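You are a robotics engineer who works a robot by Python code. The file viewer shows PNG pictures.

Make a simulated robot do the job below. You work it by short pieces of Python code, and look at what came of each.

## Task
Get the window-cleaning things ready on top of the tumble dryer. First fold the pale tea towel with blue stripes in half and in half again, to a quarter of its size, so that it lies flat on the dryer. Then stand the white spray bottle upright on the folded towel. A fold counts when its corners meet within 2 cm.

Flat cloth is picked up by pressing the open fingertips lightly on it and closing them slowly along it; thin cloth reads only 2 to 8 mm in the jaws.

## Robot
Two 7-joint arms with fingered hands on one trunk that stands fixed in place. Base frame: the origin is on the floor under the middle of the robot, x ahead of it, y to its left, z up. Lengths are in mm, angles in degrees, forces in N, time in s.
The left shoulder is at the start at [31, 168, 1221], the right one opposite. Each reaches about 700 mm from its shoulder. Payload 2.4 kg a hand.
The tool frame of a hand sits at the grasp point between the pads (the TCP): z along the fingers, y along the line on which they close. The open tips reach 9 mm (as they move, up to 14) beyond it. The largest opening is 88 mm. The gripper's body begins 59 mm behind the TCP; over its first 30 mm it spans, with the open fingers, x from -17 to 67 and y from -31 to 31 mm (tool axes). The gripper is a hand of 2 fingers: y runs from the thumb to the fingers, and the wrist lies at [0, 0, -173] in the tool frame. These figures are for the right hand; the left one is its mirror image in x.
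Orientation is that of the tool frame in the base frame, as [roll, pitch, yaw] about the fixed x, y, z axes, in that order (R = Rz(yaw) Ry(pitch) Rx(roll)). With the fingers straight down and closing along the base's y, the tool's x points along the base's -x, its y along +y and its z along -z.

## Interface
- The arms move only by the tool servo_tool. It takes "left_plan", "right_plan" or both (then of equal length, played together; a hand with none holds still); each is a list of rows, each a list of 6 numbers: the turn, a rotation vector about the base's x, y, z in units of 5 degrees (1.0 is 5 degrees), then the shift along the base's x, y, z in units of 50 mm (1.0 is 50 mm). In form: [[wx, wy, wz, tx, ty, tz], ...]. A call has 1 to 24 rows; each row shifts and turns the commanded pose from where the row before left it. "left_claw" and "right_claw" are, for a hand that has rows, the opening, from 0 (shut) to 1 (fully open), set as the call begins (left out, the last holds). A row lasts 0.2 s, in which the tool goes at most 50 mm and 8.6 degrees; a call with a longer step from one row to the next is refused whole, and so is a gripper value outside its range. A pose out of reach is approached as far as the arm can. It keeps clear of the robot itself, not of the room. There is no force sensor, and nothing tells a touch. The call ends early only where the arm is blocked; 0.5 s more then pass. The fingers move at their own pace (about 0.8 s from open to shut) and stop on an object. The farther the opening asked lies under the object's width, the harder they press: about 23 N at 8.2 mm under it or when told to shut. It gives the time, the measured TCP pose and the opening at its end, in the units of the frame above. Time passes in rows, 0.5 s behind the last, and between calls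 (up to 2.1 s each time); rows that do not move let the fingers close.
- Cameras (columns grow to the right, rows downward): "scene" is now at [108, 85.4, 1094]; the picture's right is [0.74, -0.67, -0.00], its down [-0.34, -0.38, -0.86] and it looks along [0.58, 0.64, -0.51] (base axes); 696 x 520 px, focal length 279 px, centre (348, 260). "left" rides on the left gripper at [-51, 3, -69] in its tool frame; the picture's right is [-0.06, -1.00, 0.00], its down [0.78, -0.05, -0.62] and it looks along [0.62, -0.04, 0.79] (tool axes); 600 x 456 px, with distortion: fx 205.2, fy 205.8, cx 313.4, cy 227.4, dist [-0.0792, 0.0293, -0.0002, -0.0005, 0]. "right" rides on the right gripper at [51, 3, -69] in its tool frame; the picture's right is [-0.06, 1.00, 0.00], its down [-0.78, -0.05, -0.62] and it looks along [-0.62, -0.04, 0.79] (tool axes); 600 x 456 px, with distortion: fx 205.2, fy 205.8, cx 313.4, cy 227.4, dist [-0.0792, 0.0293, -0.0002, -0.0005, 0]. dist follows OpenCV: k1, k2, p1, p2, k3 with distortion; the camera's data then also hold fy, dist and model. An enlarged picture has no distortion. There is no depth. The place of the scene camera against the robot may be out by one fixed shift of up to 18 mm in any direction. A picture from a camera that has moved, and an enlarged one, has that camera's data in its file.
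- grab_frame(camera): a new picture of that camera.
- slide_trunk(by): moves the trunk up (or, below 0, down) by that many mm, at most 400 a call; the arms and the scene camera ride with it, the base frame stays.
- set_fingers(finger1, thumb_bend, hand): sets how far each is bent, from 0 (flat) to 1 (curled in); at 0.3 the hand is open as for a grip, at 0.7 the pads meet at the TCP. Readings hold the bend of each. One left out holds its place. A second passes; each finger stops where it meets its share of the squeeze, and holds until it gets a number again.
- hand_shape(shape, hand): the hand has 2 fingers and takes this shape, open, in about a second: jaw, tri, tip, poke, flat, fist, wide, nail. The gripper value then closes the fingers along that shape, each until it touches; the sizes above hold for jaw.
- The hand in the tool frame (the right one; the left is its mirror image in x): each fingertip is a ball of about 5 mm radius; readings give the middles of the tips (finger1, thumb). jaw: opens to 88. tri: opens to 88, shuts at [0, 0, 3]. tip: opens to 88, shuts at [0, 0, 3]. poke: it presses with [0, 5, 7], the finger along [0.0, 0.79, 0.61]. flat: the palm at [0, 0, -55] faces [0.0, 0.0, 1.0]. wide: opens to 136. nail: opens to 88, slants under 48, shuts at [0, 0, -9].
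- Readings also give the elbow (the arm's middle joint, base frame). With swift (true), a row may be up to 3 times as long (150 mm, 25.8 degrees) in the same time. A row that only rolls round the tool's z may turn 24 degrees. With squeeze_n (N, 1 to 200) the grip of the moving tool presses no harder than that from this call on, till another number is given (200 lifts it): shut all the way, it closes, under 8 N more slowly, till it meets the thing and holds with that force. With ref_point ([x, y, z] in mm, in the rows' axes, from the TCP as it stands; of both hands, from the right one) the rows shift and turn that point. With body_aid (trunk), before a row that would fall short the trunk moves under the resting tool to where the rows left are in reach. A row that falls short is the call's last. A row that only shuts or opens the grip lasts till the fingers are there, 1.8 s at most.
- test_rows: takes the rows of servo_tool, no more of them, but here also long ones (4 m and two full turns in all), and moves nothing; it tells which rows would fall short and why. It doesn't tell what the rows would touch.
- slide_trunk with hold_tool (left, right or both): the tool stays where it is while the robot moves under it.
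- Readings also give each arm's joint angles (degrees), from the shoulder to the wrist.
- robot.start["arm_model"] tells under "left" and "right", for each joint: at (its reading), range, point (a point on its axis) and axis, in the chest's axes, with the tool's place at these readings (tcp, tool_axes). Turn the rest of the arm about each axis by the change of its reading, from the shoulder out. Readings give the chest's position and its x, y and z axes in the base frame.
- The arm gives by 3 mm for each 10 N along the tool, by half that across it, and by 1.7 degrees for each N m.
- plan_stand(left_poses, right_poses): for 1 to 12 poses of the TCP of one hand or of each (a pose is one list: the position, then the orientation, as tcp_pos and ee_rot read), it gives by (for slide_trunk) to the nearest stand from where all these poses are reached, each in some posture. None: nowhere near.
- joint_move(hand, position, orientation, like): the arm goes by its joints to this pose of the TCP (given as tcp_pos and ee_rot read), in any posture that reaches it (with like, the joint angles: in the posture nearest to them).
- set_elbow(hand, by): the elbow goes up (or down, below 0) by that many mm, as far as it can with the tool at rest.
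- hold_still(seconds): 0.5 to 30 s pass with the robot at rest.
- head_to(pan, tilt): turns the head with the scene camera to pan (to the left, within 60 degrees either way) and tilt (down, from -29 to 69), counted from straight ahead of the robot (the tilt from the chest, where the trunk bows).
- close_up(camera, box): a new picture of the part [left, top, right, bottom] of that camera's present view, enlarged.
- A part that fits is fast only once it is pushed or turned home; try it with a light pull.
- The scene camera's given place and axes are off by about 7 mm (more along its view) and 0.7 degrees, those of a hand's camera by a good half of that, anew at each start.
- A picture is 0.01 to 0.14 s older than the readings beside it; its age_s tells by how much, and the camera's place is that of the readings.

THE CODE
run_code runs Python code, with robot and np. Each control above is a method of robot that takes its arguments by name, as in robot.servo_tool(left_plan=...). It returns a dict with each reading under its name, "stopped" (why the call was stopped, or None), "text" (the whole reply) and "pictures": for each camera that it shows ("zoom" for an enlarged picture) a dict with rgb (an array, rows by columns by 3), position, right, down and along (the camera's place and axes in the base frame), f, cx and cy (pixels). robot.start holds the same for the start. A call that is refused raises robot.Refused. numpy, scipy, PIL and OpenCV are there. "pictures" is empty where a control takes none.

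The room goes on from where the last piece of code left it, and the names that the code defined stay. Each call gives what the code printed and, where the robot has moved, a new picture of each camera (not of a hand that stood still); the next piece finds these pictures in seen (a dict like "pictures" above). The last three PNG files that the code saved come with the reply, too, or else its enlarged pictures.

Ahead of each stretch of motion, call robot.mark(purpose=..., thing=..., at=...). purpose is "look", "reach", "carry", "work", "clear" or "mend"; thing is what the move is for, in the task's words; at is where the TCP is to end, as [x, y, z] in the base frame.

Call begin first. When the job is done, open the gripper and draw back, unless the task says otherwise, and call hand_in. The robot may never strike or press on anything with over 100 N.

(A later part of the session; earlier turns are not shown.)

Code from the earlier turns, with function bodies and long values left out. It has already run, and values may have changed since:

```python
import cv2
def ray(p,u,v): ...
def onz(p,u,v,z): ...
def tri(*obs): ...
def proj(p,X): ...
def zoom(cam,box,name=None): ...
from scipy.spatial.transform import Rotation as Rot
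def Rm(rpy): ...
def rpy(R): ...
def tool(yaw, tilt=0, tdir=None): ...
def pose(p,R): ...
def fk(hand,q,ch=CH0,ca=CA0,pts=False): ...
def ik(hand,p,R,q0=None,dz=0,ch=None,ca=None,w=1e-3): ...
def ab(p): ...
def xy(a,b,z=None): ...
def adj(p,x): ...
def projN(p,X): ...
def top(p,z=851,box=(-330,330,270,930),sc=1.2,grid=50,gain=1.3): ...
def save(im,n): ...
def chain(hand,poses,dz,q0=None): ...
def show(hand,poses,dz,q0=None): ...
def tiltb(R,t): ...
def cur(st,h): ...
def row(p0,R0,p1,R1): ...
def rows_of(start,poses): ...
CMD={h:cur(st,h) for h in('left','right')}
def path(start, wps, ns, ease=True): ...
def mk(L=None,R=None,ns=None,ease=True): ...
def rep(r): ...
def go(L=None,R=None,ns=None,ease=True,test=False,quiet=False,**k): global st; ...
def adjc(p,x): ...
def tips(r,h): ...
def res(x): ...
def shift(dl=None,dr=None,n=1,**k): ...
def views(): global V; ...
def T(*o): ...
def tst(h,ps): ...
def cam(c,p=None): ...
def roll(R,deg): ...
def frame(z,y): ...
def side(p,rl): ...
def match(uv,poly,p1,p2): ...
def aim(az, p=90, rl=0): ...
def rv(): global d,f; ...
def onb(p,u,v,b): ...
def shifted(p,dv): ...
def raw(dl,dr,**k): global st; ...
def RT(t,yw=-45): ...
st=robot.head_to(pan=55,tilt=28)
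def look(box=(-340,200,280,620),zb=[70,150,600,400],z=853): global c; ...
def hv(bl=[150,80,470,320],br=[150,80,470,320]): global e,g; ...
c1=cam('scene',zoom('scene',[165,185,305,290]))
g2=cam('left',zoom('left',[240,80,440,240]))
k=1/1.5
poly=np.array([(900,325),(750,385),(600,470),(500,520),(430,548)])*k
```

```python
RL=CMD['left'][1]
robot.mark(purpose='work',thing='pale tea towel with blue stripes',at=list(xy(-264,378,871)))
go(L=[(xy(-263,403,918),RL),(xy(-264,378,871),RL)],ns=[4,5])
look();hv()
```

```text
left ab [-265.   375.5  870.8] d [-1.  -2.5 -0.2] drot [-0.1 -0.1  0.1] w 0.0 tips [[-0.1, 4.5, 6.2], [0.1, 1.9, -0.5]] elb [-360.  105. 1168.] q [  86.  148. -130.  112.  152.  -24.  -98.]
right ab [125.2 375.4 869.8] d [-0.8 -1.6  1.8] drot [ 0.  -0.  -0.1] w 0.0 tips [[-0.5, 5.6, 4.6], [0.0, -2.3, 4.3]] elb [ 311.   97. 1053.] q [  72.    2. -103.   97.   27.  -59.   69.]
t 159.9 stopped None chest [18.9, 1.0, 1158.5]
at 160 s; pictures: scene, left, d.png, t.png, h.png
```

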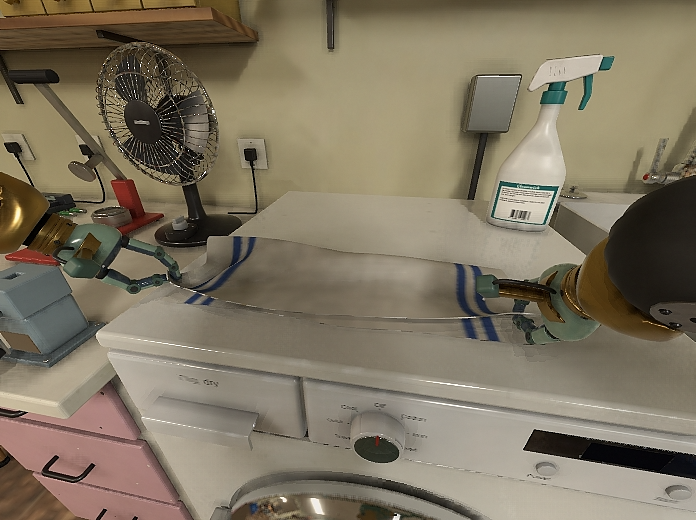

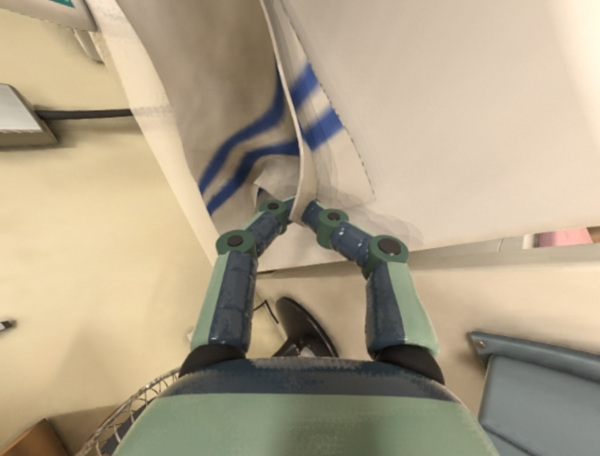

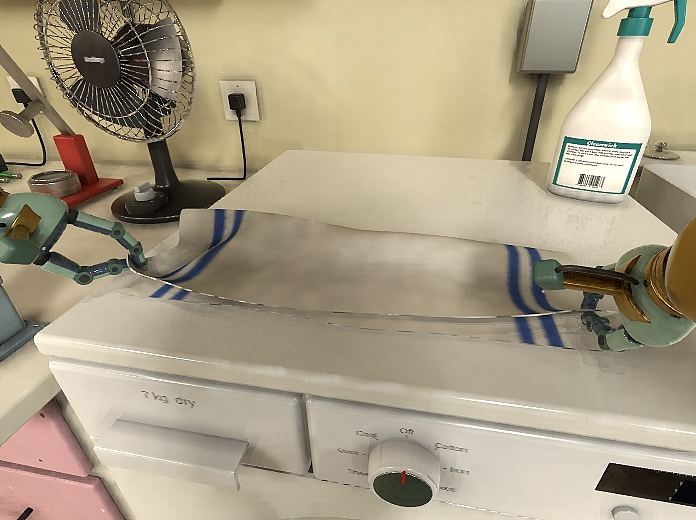

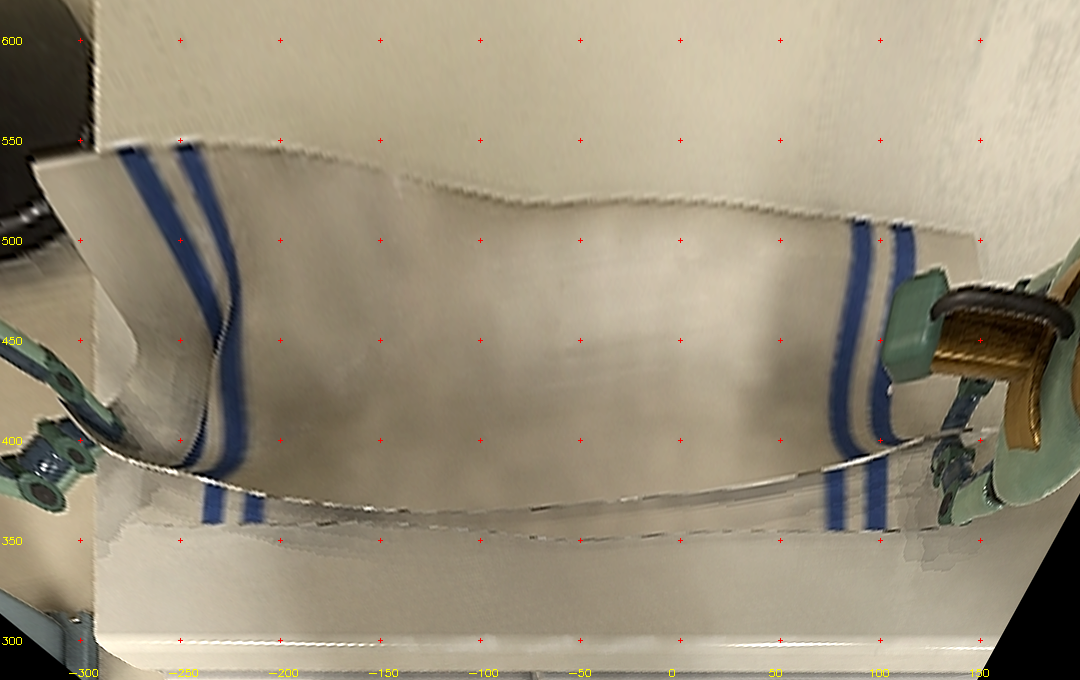

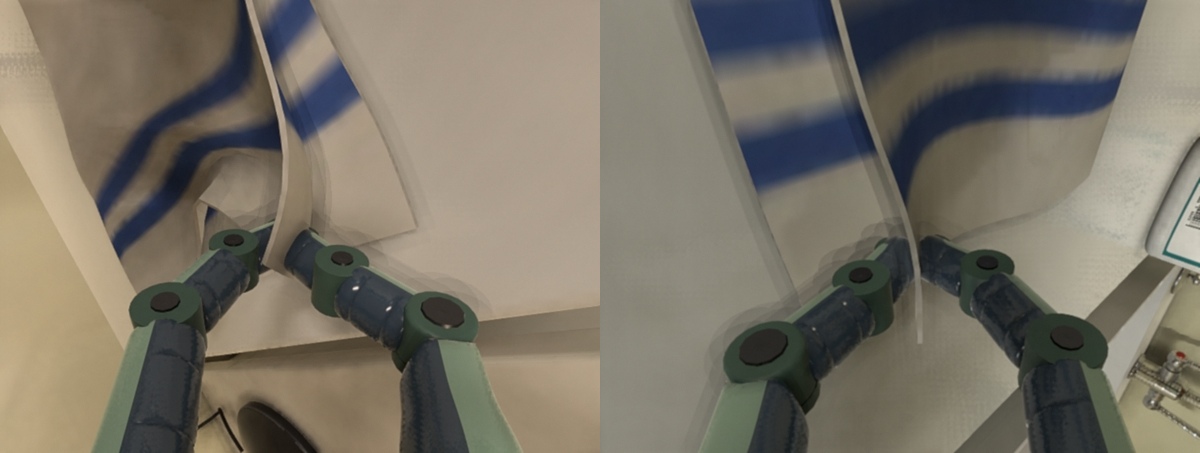

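```python
c1=cam('scene',zoom('scene',[150,215,290,320]))
save(cv2.resize(np.clip(c1['rgb']*1.3,0,255).astype('u1'),None,fx=1.5,fy=1.5,interpolation=cv2.INTER_CUBIC),'c1.png')
g2=cam('left',zoom('left',[180,120,400,290]))
save(cv2.resize(np.clip(g2['rgb']*1.4,0,255).astype('u1'),None,fx=1.5,fy=1.5,interpolation=cv2.INTER_CUBIC),'g2.png')
c2=cam('scene',zoom('scene',[420,245,560,350]))
e2=cam('right',zoom('right',[290,60,470,240]))
save(np.hstack([np.clip(c2['rgb']*1.3,0,255).astype('u1')[:453],np.clip(e2['rgb']*1.4,0,255).astype('u1')[:453]]),'e2.png');print(e2['rgb'].shape)
```

```text
(453, 600, 3)
at 160 s; pictures: c1.png, g2.png, e2.png
```

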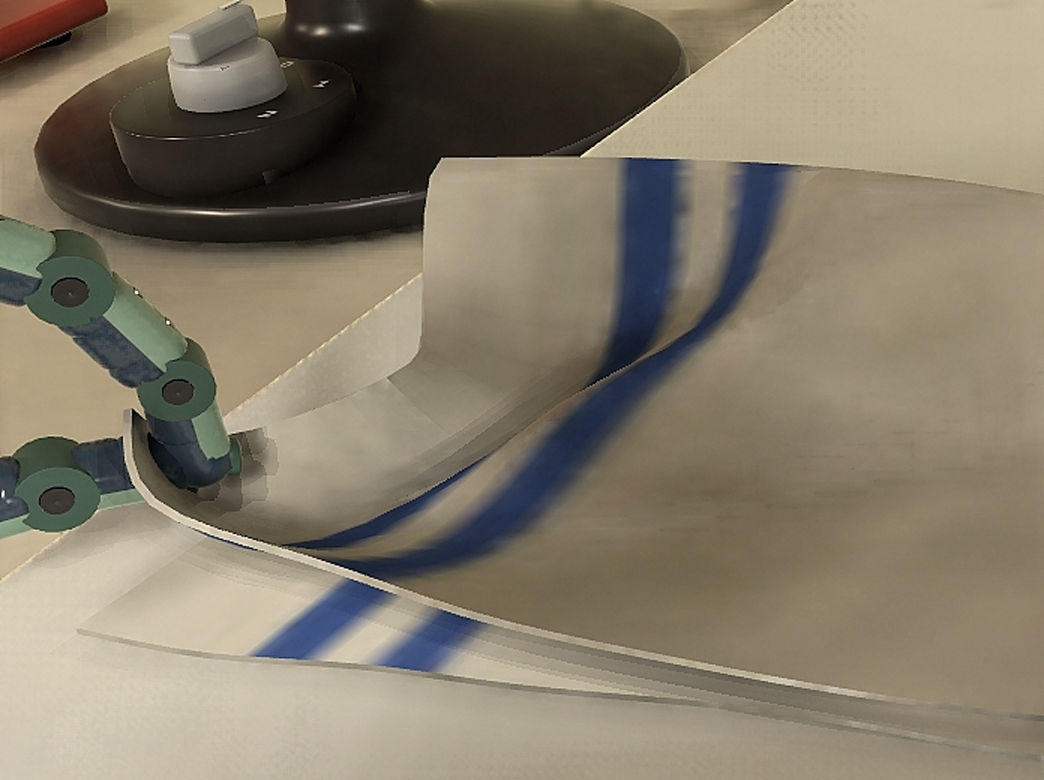

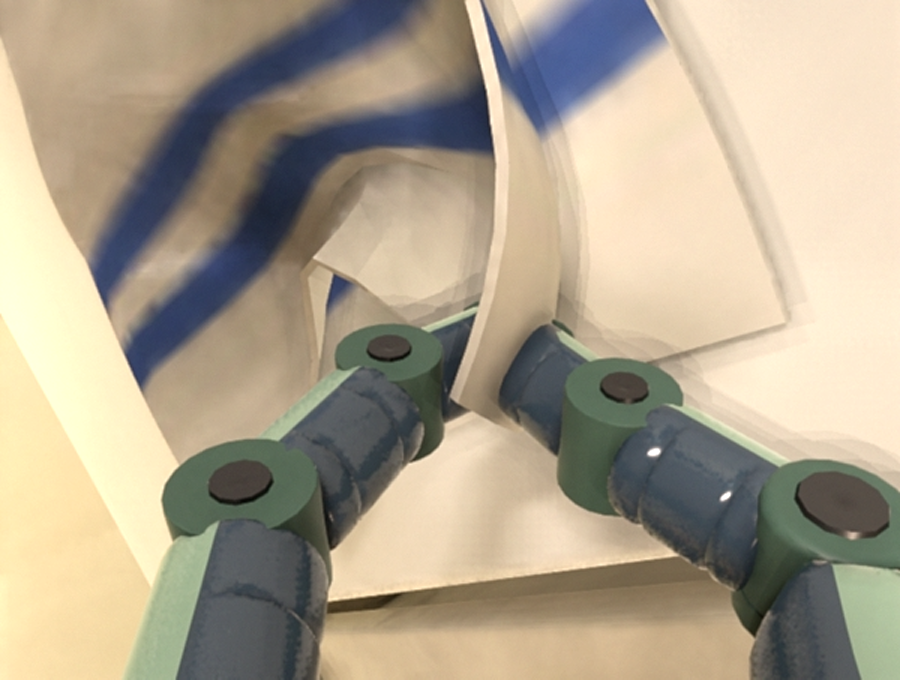

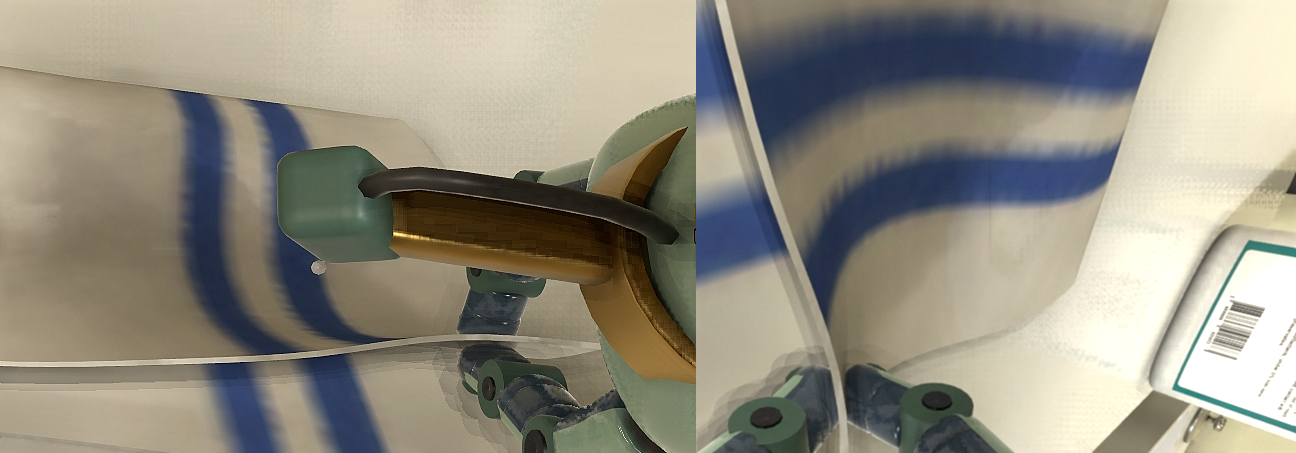

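```python
k=1/1.5
print('corner',T((c1,128*k,410*k),(g2,456*k,398*k)))
print('low corner',T((c1,78*k,630*k),(g2,787*k,323*k)))
print('kink',T((c1,388*k,377*k),(g2,315*k,258*k)),T((c1,420*k,350*k),(g2,305*k,272*k)))
print('stripe crease',T((c1,625*k,158*k),(g2,142*k,392*k)),T((c1,675*k,158*k),(g2,125*k,350*k)))
poly=np.array([(495,152),(420,146),(345,153),(318,180),(290,232),(250,283),(200,330),(142,392)])*k
for uv in [(290,545),(380,515),(470,465),(590,385),(610,340),(618,280),(622,220)]:
    print(uv,match((uv[0]*k,uv[1]*k),poly,c1,g2))
print('right crease end',T((c2,400,120),(e2,1077-696,280)))
print('right crease stripe',T((c2,283,104),(e2,1108-696,187)))
print('right edge',T((c2,440,165),(e2,1020-696,328)))
```

```text
corner (array([-264. ,  375.7,  883.2]), [0.6, 0.6])
low corner (array([-272.9,  360.4,  849.9]), [1.3, 1.3])
kink (array([-238.5,  401.9,  876.9]), [0.7, 0.7]) (array([-238. ,  410. ,  876.5]), [1.8, 1.8])
stripe crease (array([-233.4,  473.1,  887.3]), [0.1, 0.1]) (array([-224.2,  475.4,  886.4]), [0.5, 0.5])
(290, 545) (array([-240.6,  374.3,  862.8]), [0.6, 0.6])
(380, 515) (array([-234.1,  386.7,  860.4]), [0.0, 0.0])
(470, 465) (array([-226.5,  400.8,  862.2]), [0.0, 0.0])
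(590, 385) (array([-222.7,  431.8,  860.6]), [0.0, 0.0])
(610, 340) (array([-224.5,  443.1,  863.7]), [0.1, 0.1])
(618, 280) (array([-227.3,  453.6,  870.8]), [0.1, 0.1])
(622, 220) (array([-230. ,  462.9,  878.8]), [0.1, 0.1])
right crease end (array([135.8, 478. , 866. ]), [0.2, 0.2])
right crease stripe (array([112.8, 493. , 860.9]), [1.8, 1.8])
right edge (array([135.7, 445.5, 870. ]), [2.0, 2.0])
at 160 s; pictures: none, as the robot has not moved
```

```python
for j in robot.start['arm_model']['left']['joints'] if 'joints' in robot.start['arm_model']['left'] else [robot.start['arm_model']['left']]: print(j)
for yaw,t in [(-75,42),(-60,42),(-45,42),(-75,30),(-60,30),(-45,30),(-60,20),(-45,20),(-45,10)]:
    R_=tool(yaw,t,yaw+90)
    kw,end=mk([(xy(-268,395,900),R_),(xy(-270,378,871),R_),(xy(-322,378,871),R_)],None,[8,3,3],True)
    print(yaw,t,robot.test_rows(**kw)['text'][:260])
```

```text
{'at': [1.96, 83.16, 25.89, 101.73, 87.97, -115.97, 99.65], 'range': [[-66.0, 170.0], [-23.0, 147.0], [-147.0, 147.0], [2.0, 144.0], [-164.0, 164.0], [-115.0, 115.0], [-172.0, 172.0]], 'point': [[16.4, 101.4, 0.5], [16.4, 165.5, 0.6], [16.8, 246.1, -8.9], [41.8, 435.5, -18.3], [115.9, 450.3, 19.6], [262.4, 424.6, 101.2], [265.2, 424.7, 46.3]], 'axis': [[0.0001, -1.0, -0.0019], [0.9993, 0.0, 0.0371], [-0.0043, -0.9931, 0.1171], [0.4695, -0.1054, -0.8766], [-0.8636, 0.1518, -0.4808], [-0.167, -0.9859, -0.0114], [-0.0495, -0.0031, 0.9988]], 'slides': [False, False, False, False, False, False, False], 'tcp': [271.0, 425.1, -71.7], 'tool_axes': [[-0.9988, -0.0003, -0.0495], [-0.0004, 1.0, 0.0031], [0.0495, 0.0031, -0.9988]]}
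-75 42 left hand would fall short: row 13 (row 13: joint 2, 5 at its end (1 is at the shoulder); short by 21.0 mm and 0.0 degrees; another posture of the arm reaches the last pose; with body_aid the robot looks for a place from which the rows are in reach)
left finge
-60 42 every row is in reach
left fingertips at the last pose, as now bent (base frame): [[43.0, 497.0, 870.0], [38.0, 494.0, 872.0]]
-45 42 every row is in reach
left fingertips at the last pose, as now bent (base frame): [[42.0, 498.0, 870.0], [38.0, 494.0, 872.0]]
-75 30 every row is in reach
left fingertips at the last pose, as now bent (base frame): [[44.0, 495.0, 869.0], [39.0, 494.0, 871.0]]
-60 30 every row is in reach
left fingertips at the last pose, as now bent (base frame): [[43.0, 497.0, 869.0], [39.0, 494.0, 871.0]]
-45 30 every row is in reach
left fingertips at the last pose, as now bent (base frame): [[42.0, 498.0, 869.0], [38.0, 495.0, 871.0]]
-60 20 every row is in reach
left fingertips at the last pose, as now bent (base frame): [[43.0, 497.0, 867.0], [39.0, 494.0, 871.0]]
-45 20 every row is in reach
left fingertips at the last pose, as now bent (base frame): [[42.0, 498.0, 867.0], [38.0, 495.0, 871.0]]
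-45 10 every row is in reach
left fingertips at the last pose, as now bent (base frame): [[41.0, 498.0, 866.0], [39.0, 495.0, 871.0]]
at 160 s; pictures: scene
```

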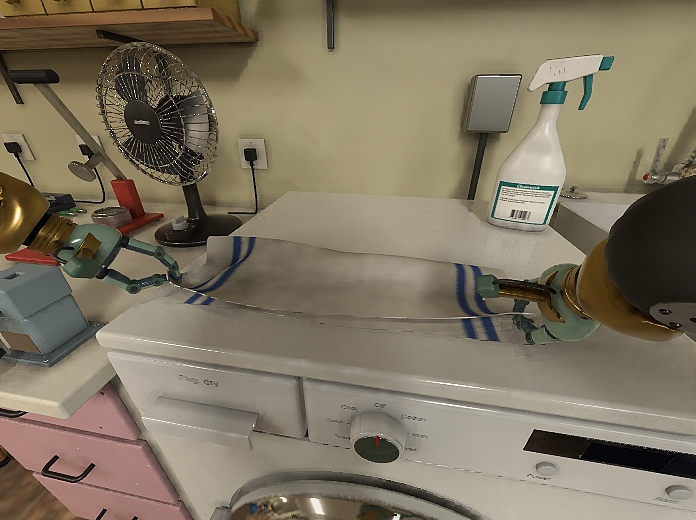

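```python
print([k for k in st.keys()])
q0=np.array(st['left_joints'] if 'left_joints' in st else [86,148,-130,112,152,-24,-98],float)
R_=tool(-45,42,45)
ps=path(CMD['left'],[(xy(-270,405,915),R_),(xy(-270,378,871),R_),(xy(-322,378,871),R_)],[8,4,3],True)
show('left',ps,-62,q0)
R2=tool(-45,42,45)
# is the cloth's width direction along tool z?  long edge direction in tool frame
p,R=cur(st,'left')
for X in [(-264,375.7,883.2),(-240.6,374.3,862.8),(-238.5,401.9,876.9)]:
    print(R.T@(xy(*X)-p))
```

```text
['stopped', 'text', 'clock', 'left_tcp_pos', 'left_ee_rot', 'left_gripper_width', 'left_shape', 'left_bend', 'left_fingertips', 'left_joint angles', 'left_elbow', 'right_tcp_pos', 'right_ee_rot', 'right_gripper_width', 'right_shape', 'right_bend', 'right_fingertips', 'right_joint angles', 'right_elbow', "left joints allow a turn about the tool's z of", 'trunk travel left (down, up)', 'chest position', 'chest axes', 'head pan, tilt', 'pictures']
l [-265.  384.  881.] err 0.0 d 330 elb [-366.  114. 1179.] q [  82.  145. -128.  114.  154.  -19.  -94.]
l [-267.  391.  894.] err 0.0 d 317 elb [-365.  117. 1195.] q [  78.  145. -125.  117.  157.  -13.  -89.]
l [-268.  397.  903.] err 0.0 d 305 elb [-363.  122. 1208.] q [  74.  145. -124.  121.  159.   -6.  -86.]
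l [-269.  401.  909.] err 0.0 d 294 elb [-361.  127. 1219.] q [  71.  144. -122.  124.  163.    1.  -83.]
l [-269.  403.  913.] err 0.0 d 283 elb [-359.  135. 1229.] q [  68.  143. -121.  127.  163.    8.  -77.]
l [-270.  404.  914.] err 0.0 d 272 elb [-356.  146. 1238.] q [  65.  141. -120.  129.  163.   15.  -70.]
l [-270.  405.  915.] err 0.0 d 263 elb [-352.  163. 1248.] q [  60.  139. -119.  132.  163.   23.  -63.]
l [-270.  405.  915.] err 0.0 d 256 elb [-347.  181. 1257.] q [  55.  136. -117.  134.  163.   29.  -55.]
l [-269.  400.  904.] err 0.0 d 257 elb [-350.  182. 1247.] q [  57.  135. -120.  133.  161.   31.  -55.]
l [-267.  391.  887.] err 0.0 d 260 elb [-355.  182. 1232.] q [  62.  133. -126.  133.  157.   33.  -55.]
l [-268.  382.  873.] err 0.0 d 264 elb [-359.  179. 1219.] q [  65.  133. -132.  132.  154.   34.  -54.]
l [-274.  376.  871.] err 0.0 d 266 elb [-360.  171. 1218.] q [  67.  134. -133.  131.  152.   33.  -54.]
l [-290.  375.  871.] err 0.0 d 277 elb [-361.  159. 1219.] q [  68.  137. -134.  128.  149.   29.  -53.]
l [-310.  377.  871.] err 0.0 d 292 elb [-362.  147. 1217.] q [  69.  139. -134.  124.  147.   23.  -51.]
l [-322.  378.  871.] err 0.0 d 301 elb [-362.  140. 1215.] q [  70.  140. -133.  122.  145.   20.  -51.]
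[-0.6  9.3 -8.2]
[-18.1   5.8  17.2]
[-0.1 30.7 22.1]
at 160 s; pictures: none, as the robot has not moved
```

```python
RL=tool(-45,42,45)
robot.mark(purpose='mend',thing='pale tea towel with blue stripes',at=list(xy(-265,420,938)))
go(L=[(xy(-265,420,938),RL)],ns=[10])
look();hv(bl=[130,60,490,330])
```

```text
left ab [-265.2  416.7  936.8] d [-0.2 -3.3 -1.2] drot [ 0.1  0.1 -0.2] w 0.0 tips [[-0.1, 4.5, 6.2], [0.1, 1.9, -0.5]] elb [-333.  189. 1280.] q [  50.  138. -110.  135.  162.   27.  -51.]
right ab [125.1 375.5 869.7] d [-0.9 -1.5  1.7] drot [ 0.  -0.  -0.1] w 0.0 tips [[-0.5, 5.6, 4.6], [0.0, -2.3, 4.3]] elb [ 308.   95. 1055.] q [  72.    2. -103.   97.   27.  -59.   69.]
t 162.3 stopped None chest [18.8, 1.5, 1161.1]
at 162 s; pictures: scene, left, d.png, t.png, h.png
```

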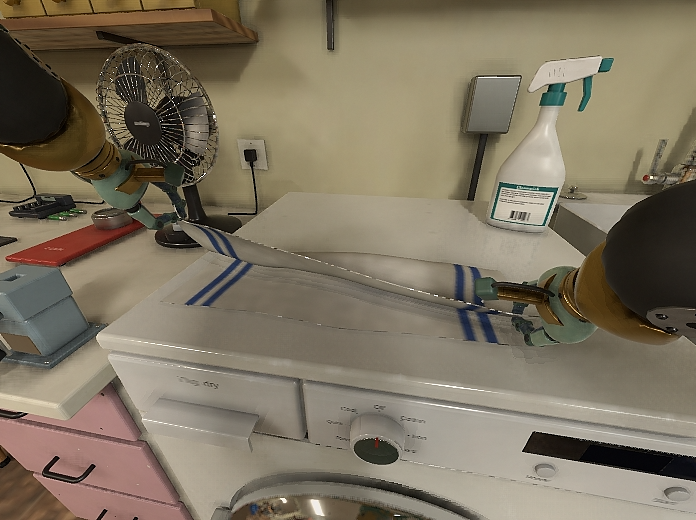

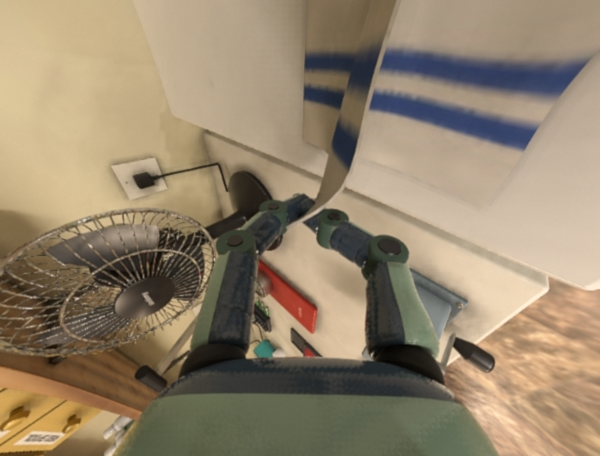

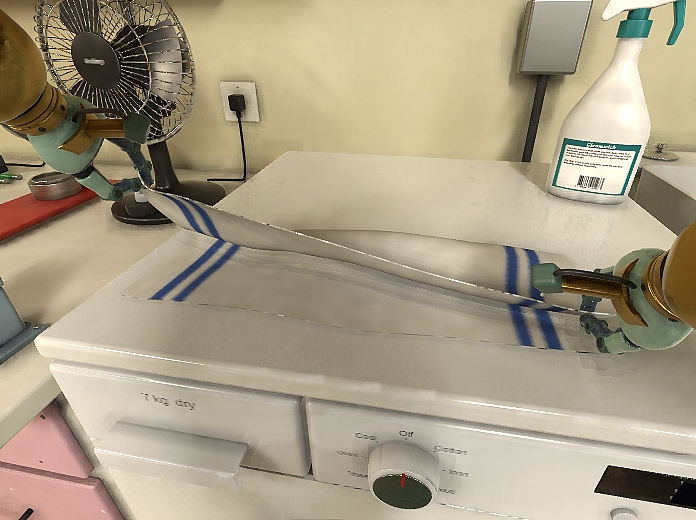

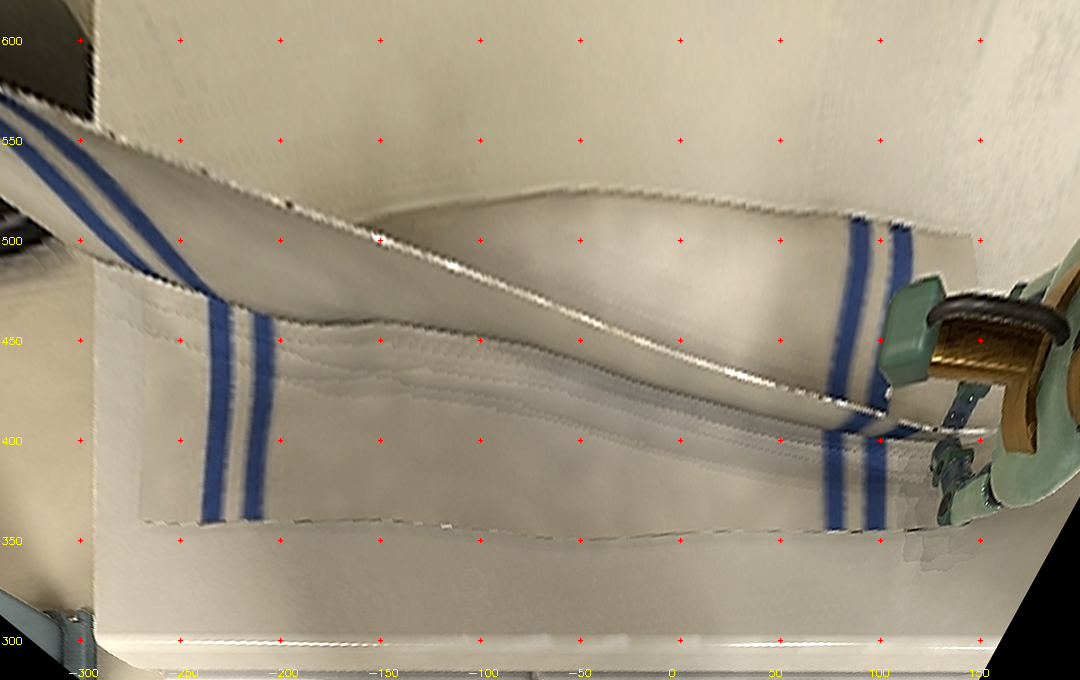

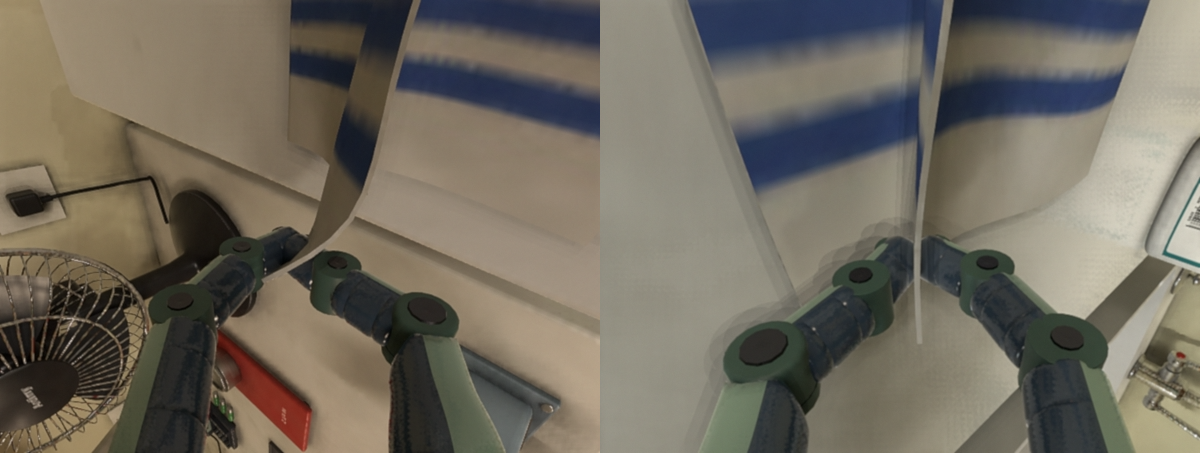

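```python
robot.mark(purpose='work',thing='pale tea towel with blue stripes',at=list(xy(-268,390,871)))
go(L=[(xy(-267,404,905),RL),(xy(-268,390,871),RL)],ns=[3,4])
look();hv(bl=[130,60,490,330])
```

```text
left ab [-268.1  386.6  870.6] d [-0.1 -3.4 -0.4] drot [ 0.  -0.1  0. ] w 0.0 tips [[-0.1, 4.5, 6.2], [0.1, 1.9, -0.5]] elb [-335.  238. 1238.] q [  50.  124. -127.  131.  141.   43.  -32.]
right ab [125.1 375.4 869.7] d [-0.9 -1.6  1.7] drot [ 0.  -0.  -0.1] w 0.0 tips [[-0.5, 5.6, 4.6], [0.0, -2.3, 4.3]] elb [ 308.   95. 1055.] q [  72.    2. -103.   97.   27.  -59.   69.]
t 164.1 stopped None chest [18.6, 1.6, 1160.7]
at 164 s; pictures: scene, left, d.png, t.png, h.png
```

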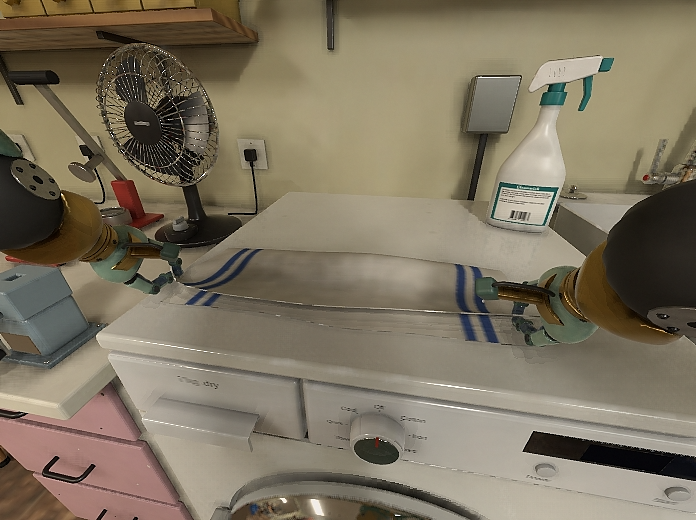

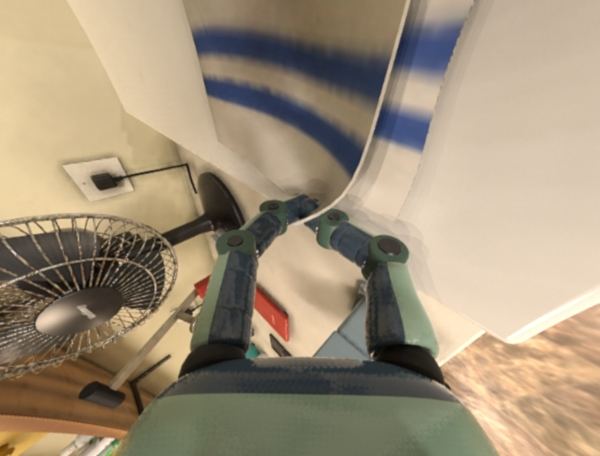

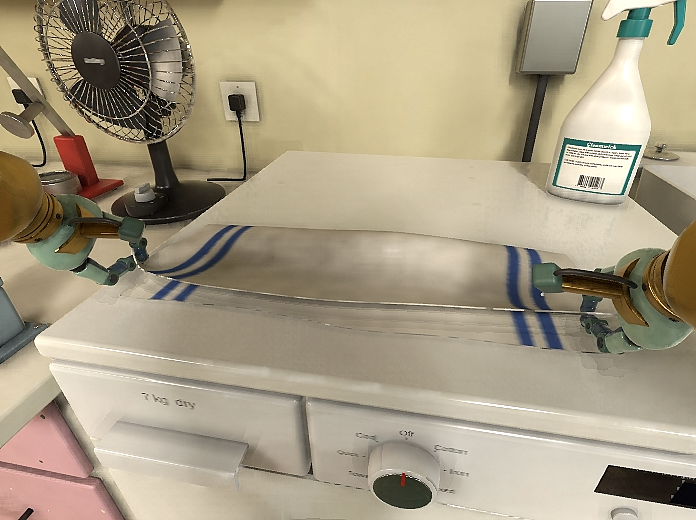

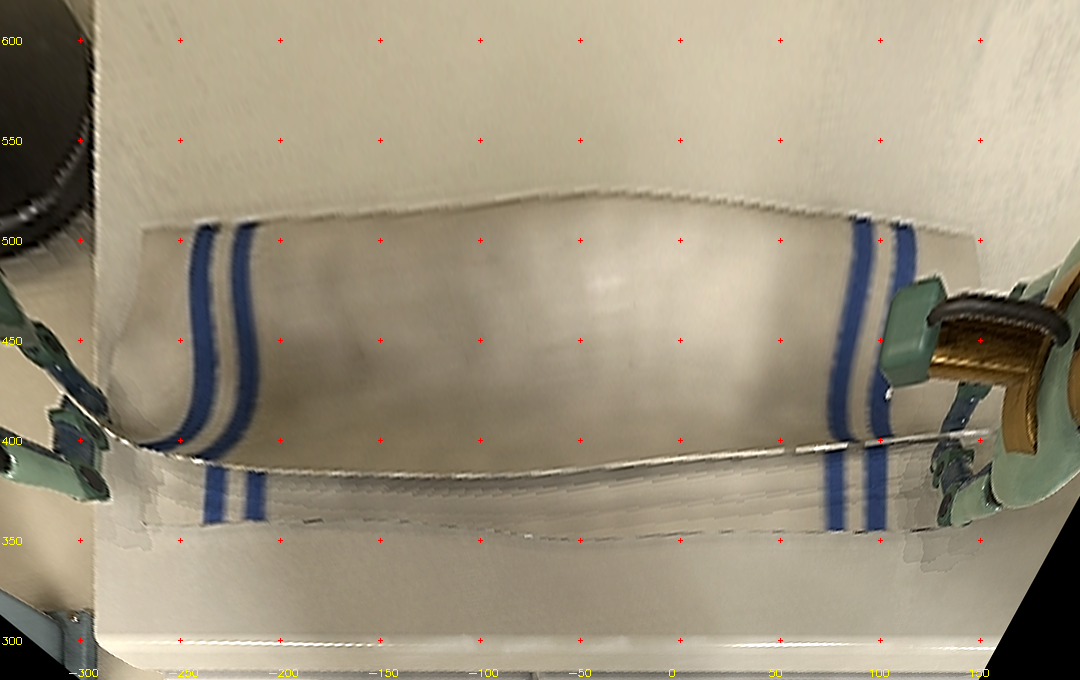

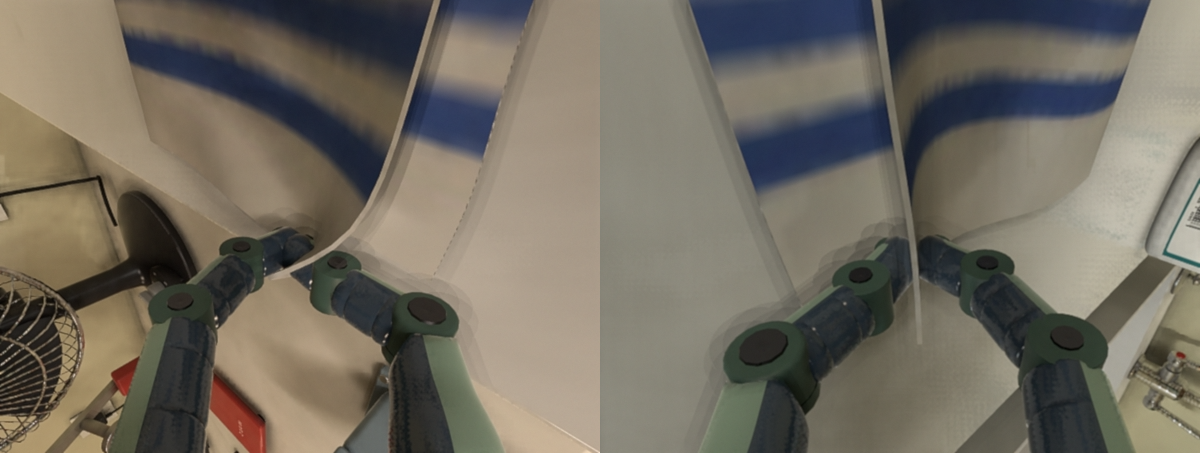

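```python
robot.mark(purpose='work',thing='pale tea towel with blue stripes',at=list(xy(-324,388,869)))
go(L=[(xy(-324,388,869),RL)],R=[(xy(72,377,868),CMD['right'][1])],ns=[8])
look(box=(-380,200,240,620),zb=[50,150,580,400]);hv(bl=[130,60,490,330])
```

```text
left ab [-323.6  384.5  869.1] d [ 0.4 -3.5  0.1] drot [ 0.  -0.   0.1] w 0.0 tips [[-0.1, 4.5, 6.2], [0.0, 1.4, 1.3]] elb [-342.  208. 1240.] q [  55.  129. -133.  120.  126.   33.  -20.]
right ab [ 72.1 374.9 869.9] d [ 0.1 -2.1  1.9] drot [-0.   0.  -0.1] w 0.0 tips [[-0.5, 5.6, 4.6], [0.0, -2.3, 4.3]] elb [ 275.  114. 1042.] q [  69.   -6. -103.   95.   24.  -65.   72.]
t 166.2 stopped None chest [18.4, 1.8, 1160.7]
at 166 s; pictures: scene, right, left, d.png, t.png, h.png
```

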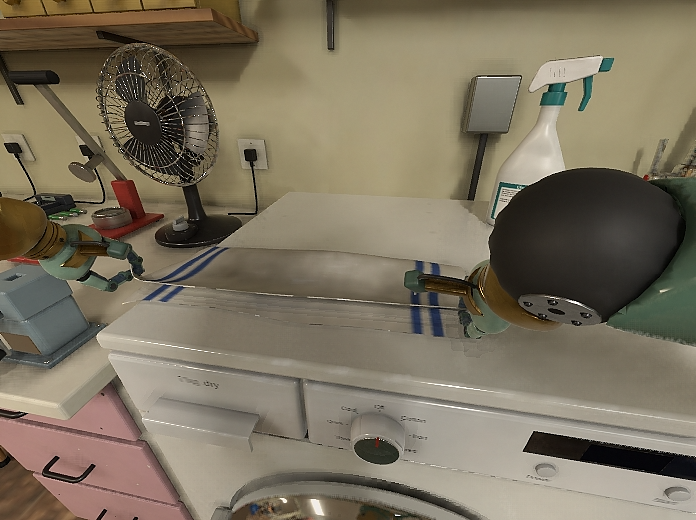

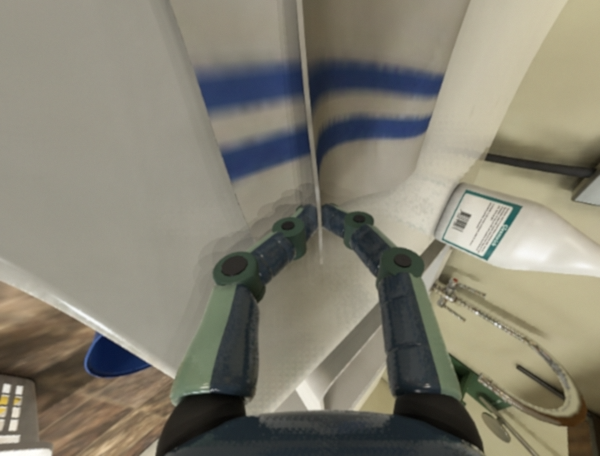

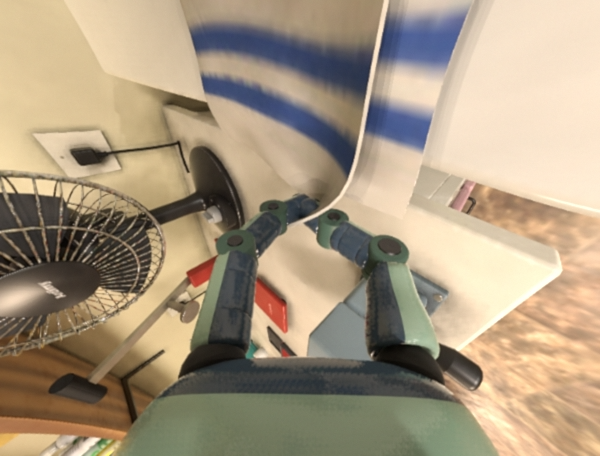

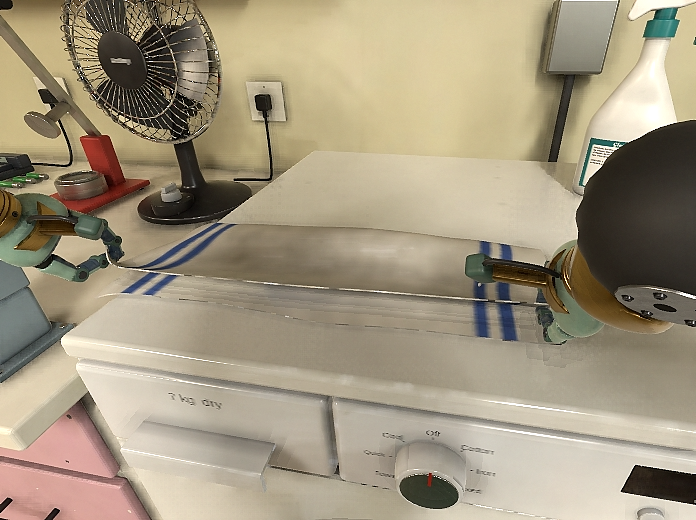

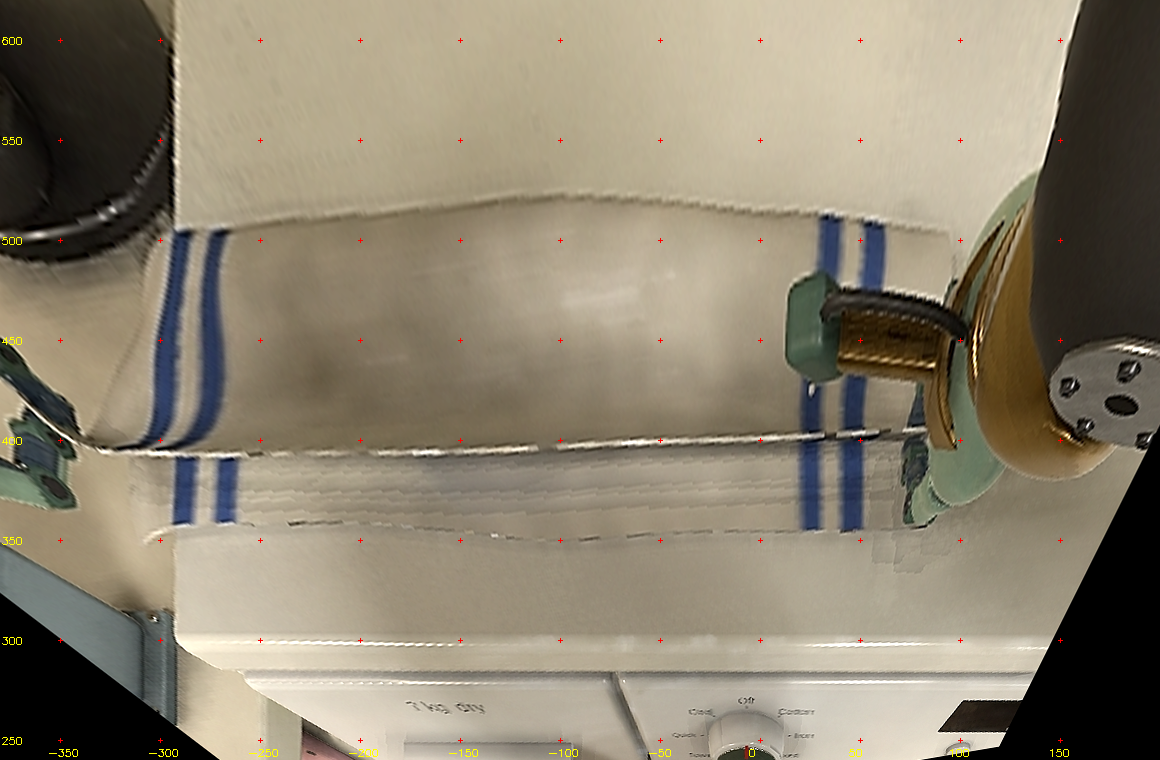

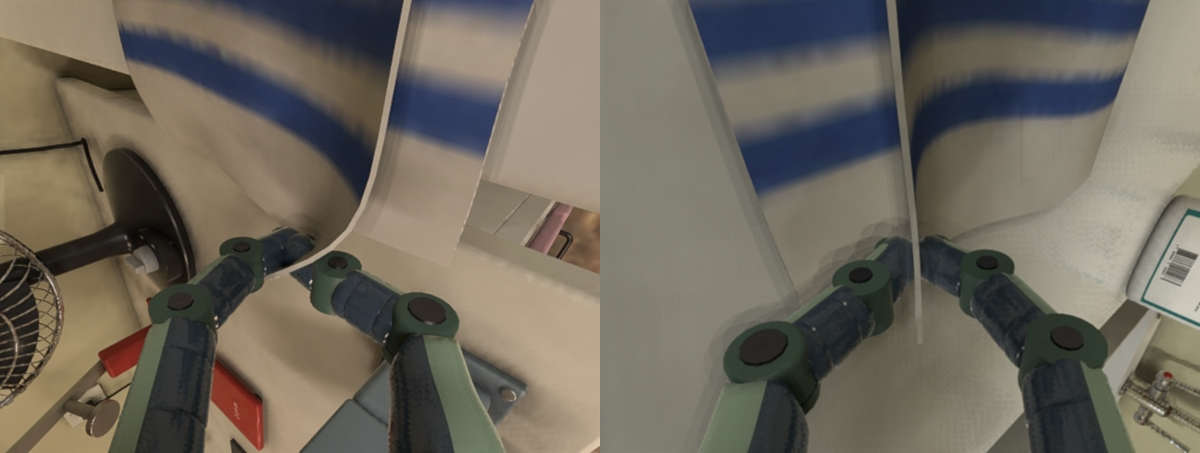

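```python
def LA(t,flip=False,yaw=0):
    # left hand closing in the a-z plane, leaning t deg toward +a; flip: camera on the +b side
    R0=tool(45 if flip else -135,0)
    return Rot.from_euler('z',yaw,degrees=True).as_matrix()@roll(R0,t)
q0=np.array(st['left_joint angles'],float)
for flip in (False,True):
    way=[(xy(-350,365,885),RL),(xy(-365,432,895),LA(55,flip)),(xy(-310,432,846),LA(55,flip)),(xy(-290,432,885),LA(45,flip)),(xy(-130,432,1020),LA(0,flip)),(xy(0,432,940),LA(-30,flip)),(xy(65,432,882),LA(-45,flip))]
    ps=path(CMD['left'],way,[1,6,1,1,3,2,1],False)
    print('flip',flip);show('left',ps,-61,q0)
    print(tst('left',ps))
print(LA(55)@[0,0,1],ab(LA(55)@[-51,3,-69]))
```

```text
flip False
l [-350.  365.  885.] err 0.0 d 312 elb [-349.  175. 1253.] q [  55.  136. -133.  119.  115.   27.  -13.]
l [-354.  370.  888.] err 0.0 d 346 elb [-339.  217. 1256.] q [  46.  128. -135.  109.   84.   40.   13.]
l [-360.  380.  891.] err 0.0 d 386 elb [-333.  246. 1242.] q [  42.  121. -136.   97.   68.   53.   23.]
l [-366.  393.  893.] err 0.0 d 428 elb [-329.  268. 1218.] q [  42.  114. -139.   82.   58.   67.   28.]
l [-370.  408.  894.] err 0.0 d 469 elb [-317.  299. 1180.] q [  39.  102. -146.   65.   59.   84.   27.]
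l [-370.  421.  895.] err 0.0 d 504 elb [-297.  320. 1122.] q [  16.   86. -146.   43.   75.  106.   24.]
l [-365.  432.  895.] err 5.4 d 523 elb [-307.  291. 1076.] q [ -21.   76. -104.   13.   68.  114.   31.]
l [-310.  432.  846.] err 0.0 d 507 elb [-291.  322. 1104.] q [ -4.  84. -97.  40.  45.  95.  22.]
l [-290.  432.  885.] err 0.0 d 456 elb [-283.  335. 1199.] q [ -5. 104. -89.  71.  37.  75.  19.]
l [-250.  432.  938.] err 0.0 d 384 elb [-232.  333. 1294.] q [-12. 127. -79.  98.  36.  55.  23.]
l [-192.  432.  994.] err 0.0 d 324 elb [-186.  294. 1365.] q [ -7. 146. -66. 116.  16.  37.  51.]
l [-130.  432. 1020.] err 0.0 d 296 elb [-201.  272. 1373.] q [  3. 146. -43. 123. -40.  39. 120.]
l [-67. 432. 992.] err 0.0 d 301 elb [-136.  324. 1355.] q [-18. 146. -17. 122. -57.  47. 153.]
l [  0. 432. 940.] err 4.4 d 354 elb [ -65.  380. 1284.] q [-48. 146.  11. 107. -64.  66. 171.]
l [ 65. 432. 882.] err 54.7 d 397 elb [ -38.  397. 1225.] q [-65. 146.  28.  93. -68.  78. 171.]
left hand would fall short: row 7, 14, 15 (row 7: joint 3 at its end (1 is at the shoulder); short by 3.0 mm and 3.0 degrees; another posture of the arm reaches the last pose; with body_aid the robot looks for a place from which the rows are in reach)
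flip True
l [-350.  365.  885.] err 0.0 d 312 elb [-349.  175. 1253.] q [  55.  136. -133.  119.  115.   27.  -13.]
l [-354.  370.  888.] err 0.0 d 327 elb [-352.  151. 1251.] q [  60.  141. -124.  115.  124.   -1.   -5.]
l [-360.  380.  891.] err 0.0 d 363 elb [-356.  161. 1239.] q [  63.  138. -119.  104.  136.  -23.    1.]
l [-366.  393.  893.] err 0.0 d 410 elb [-357.  188. 1220.] q [  66.  132. -118.   89.  147.  -44.    8.]
l [-370.  408.  894.] err 0.0 d 458 elb [-354.  223. 1191.] q [  72.  123. -122.   70.  158.  -64.   16.]
l [-370.  421.  895.] err 0.0 d 500 elb [-343.  254. 1142.] q [  91.  114. -138.   46.  163.  -86.   27.]
l [-365.  432.  895.] err 5.3 d 523 elb [-308.  289. 1075.] q [ 141.  113. -146.   12.  132. -112.   44.]
l [-310.  432.  846.] err 0.0 d 507 elb [-325.  245. 1055.] q [ 134.  123. -141.   40.  134.  -95.   54.]
l [-290.  432.  885.] err 0.0 d 456 elb [-351.  202. 1087.] q [ 115.  129. -122.   71.  126.  -83.   72.]
l [-250.  432.  938.] err 0.0 d 384 elb [-362.  184. 1122.] q [ 103.  132. -106.   98.  112.  -78.   97.]
l [-192.  432.  994.] err 0.0 d 324 elb [-358.  213. 1146.] q [ 98. 125. -92. 116. 101. -85. 125.]
l [-130.  432. 1020.] err 0.0 d 296 elb [-328.  282. 1158.] q [ 96. 109. -85. 123.  94. -98. 149.]
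l [-67. 432. 992.] err 0.0 d 301 elb [-261.  357. 1159.] q [  92.   88.  -89.  122.   87. -105.  168.]
l [  0. 432. 940.] err 20.3 d 361 elb [-165.  400. 1115.] q [  72.   64.  -79.  105.   78. -114.  171.]
l [ 65. 432. 882.] err 18.5 d 450 elb [ -36.  397. 1094.] q [  78.   36. -100.   73.   80. -114.  171.]
left hand would fall short: row 7, 14, 15 (row 7: the arm is stretched; short by 2.0 mm and 3.0 degrees; another posture of the arm reaches the last pose; with body_aid the robot looks for a place from which the rows are in reach)
[ 0.6 -0.6 -0.6] [-54.8 -51.   42. ]
at 166 s; pictures: scene
```

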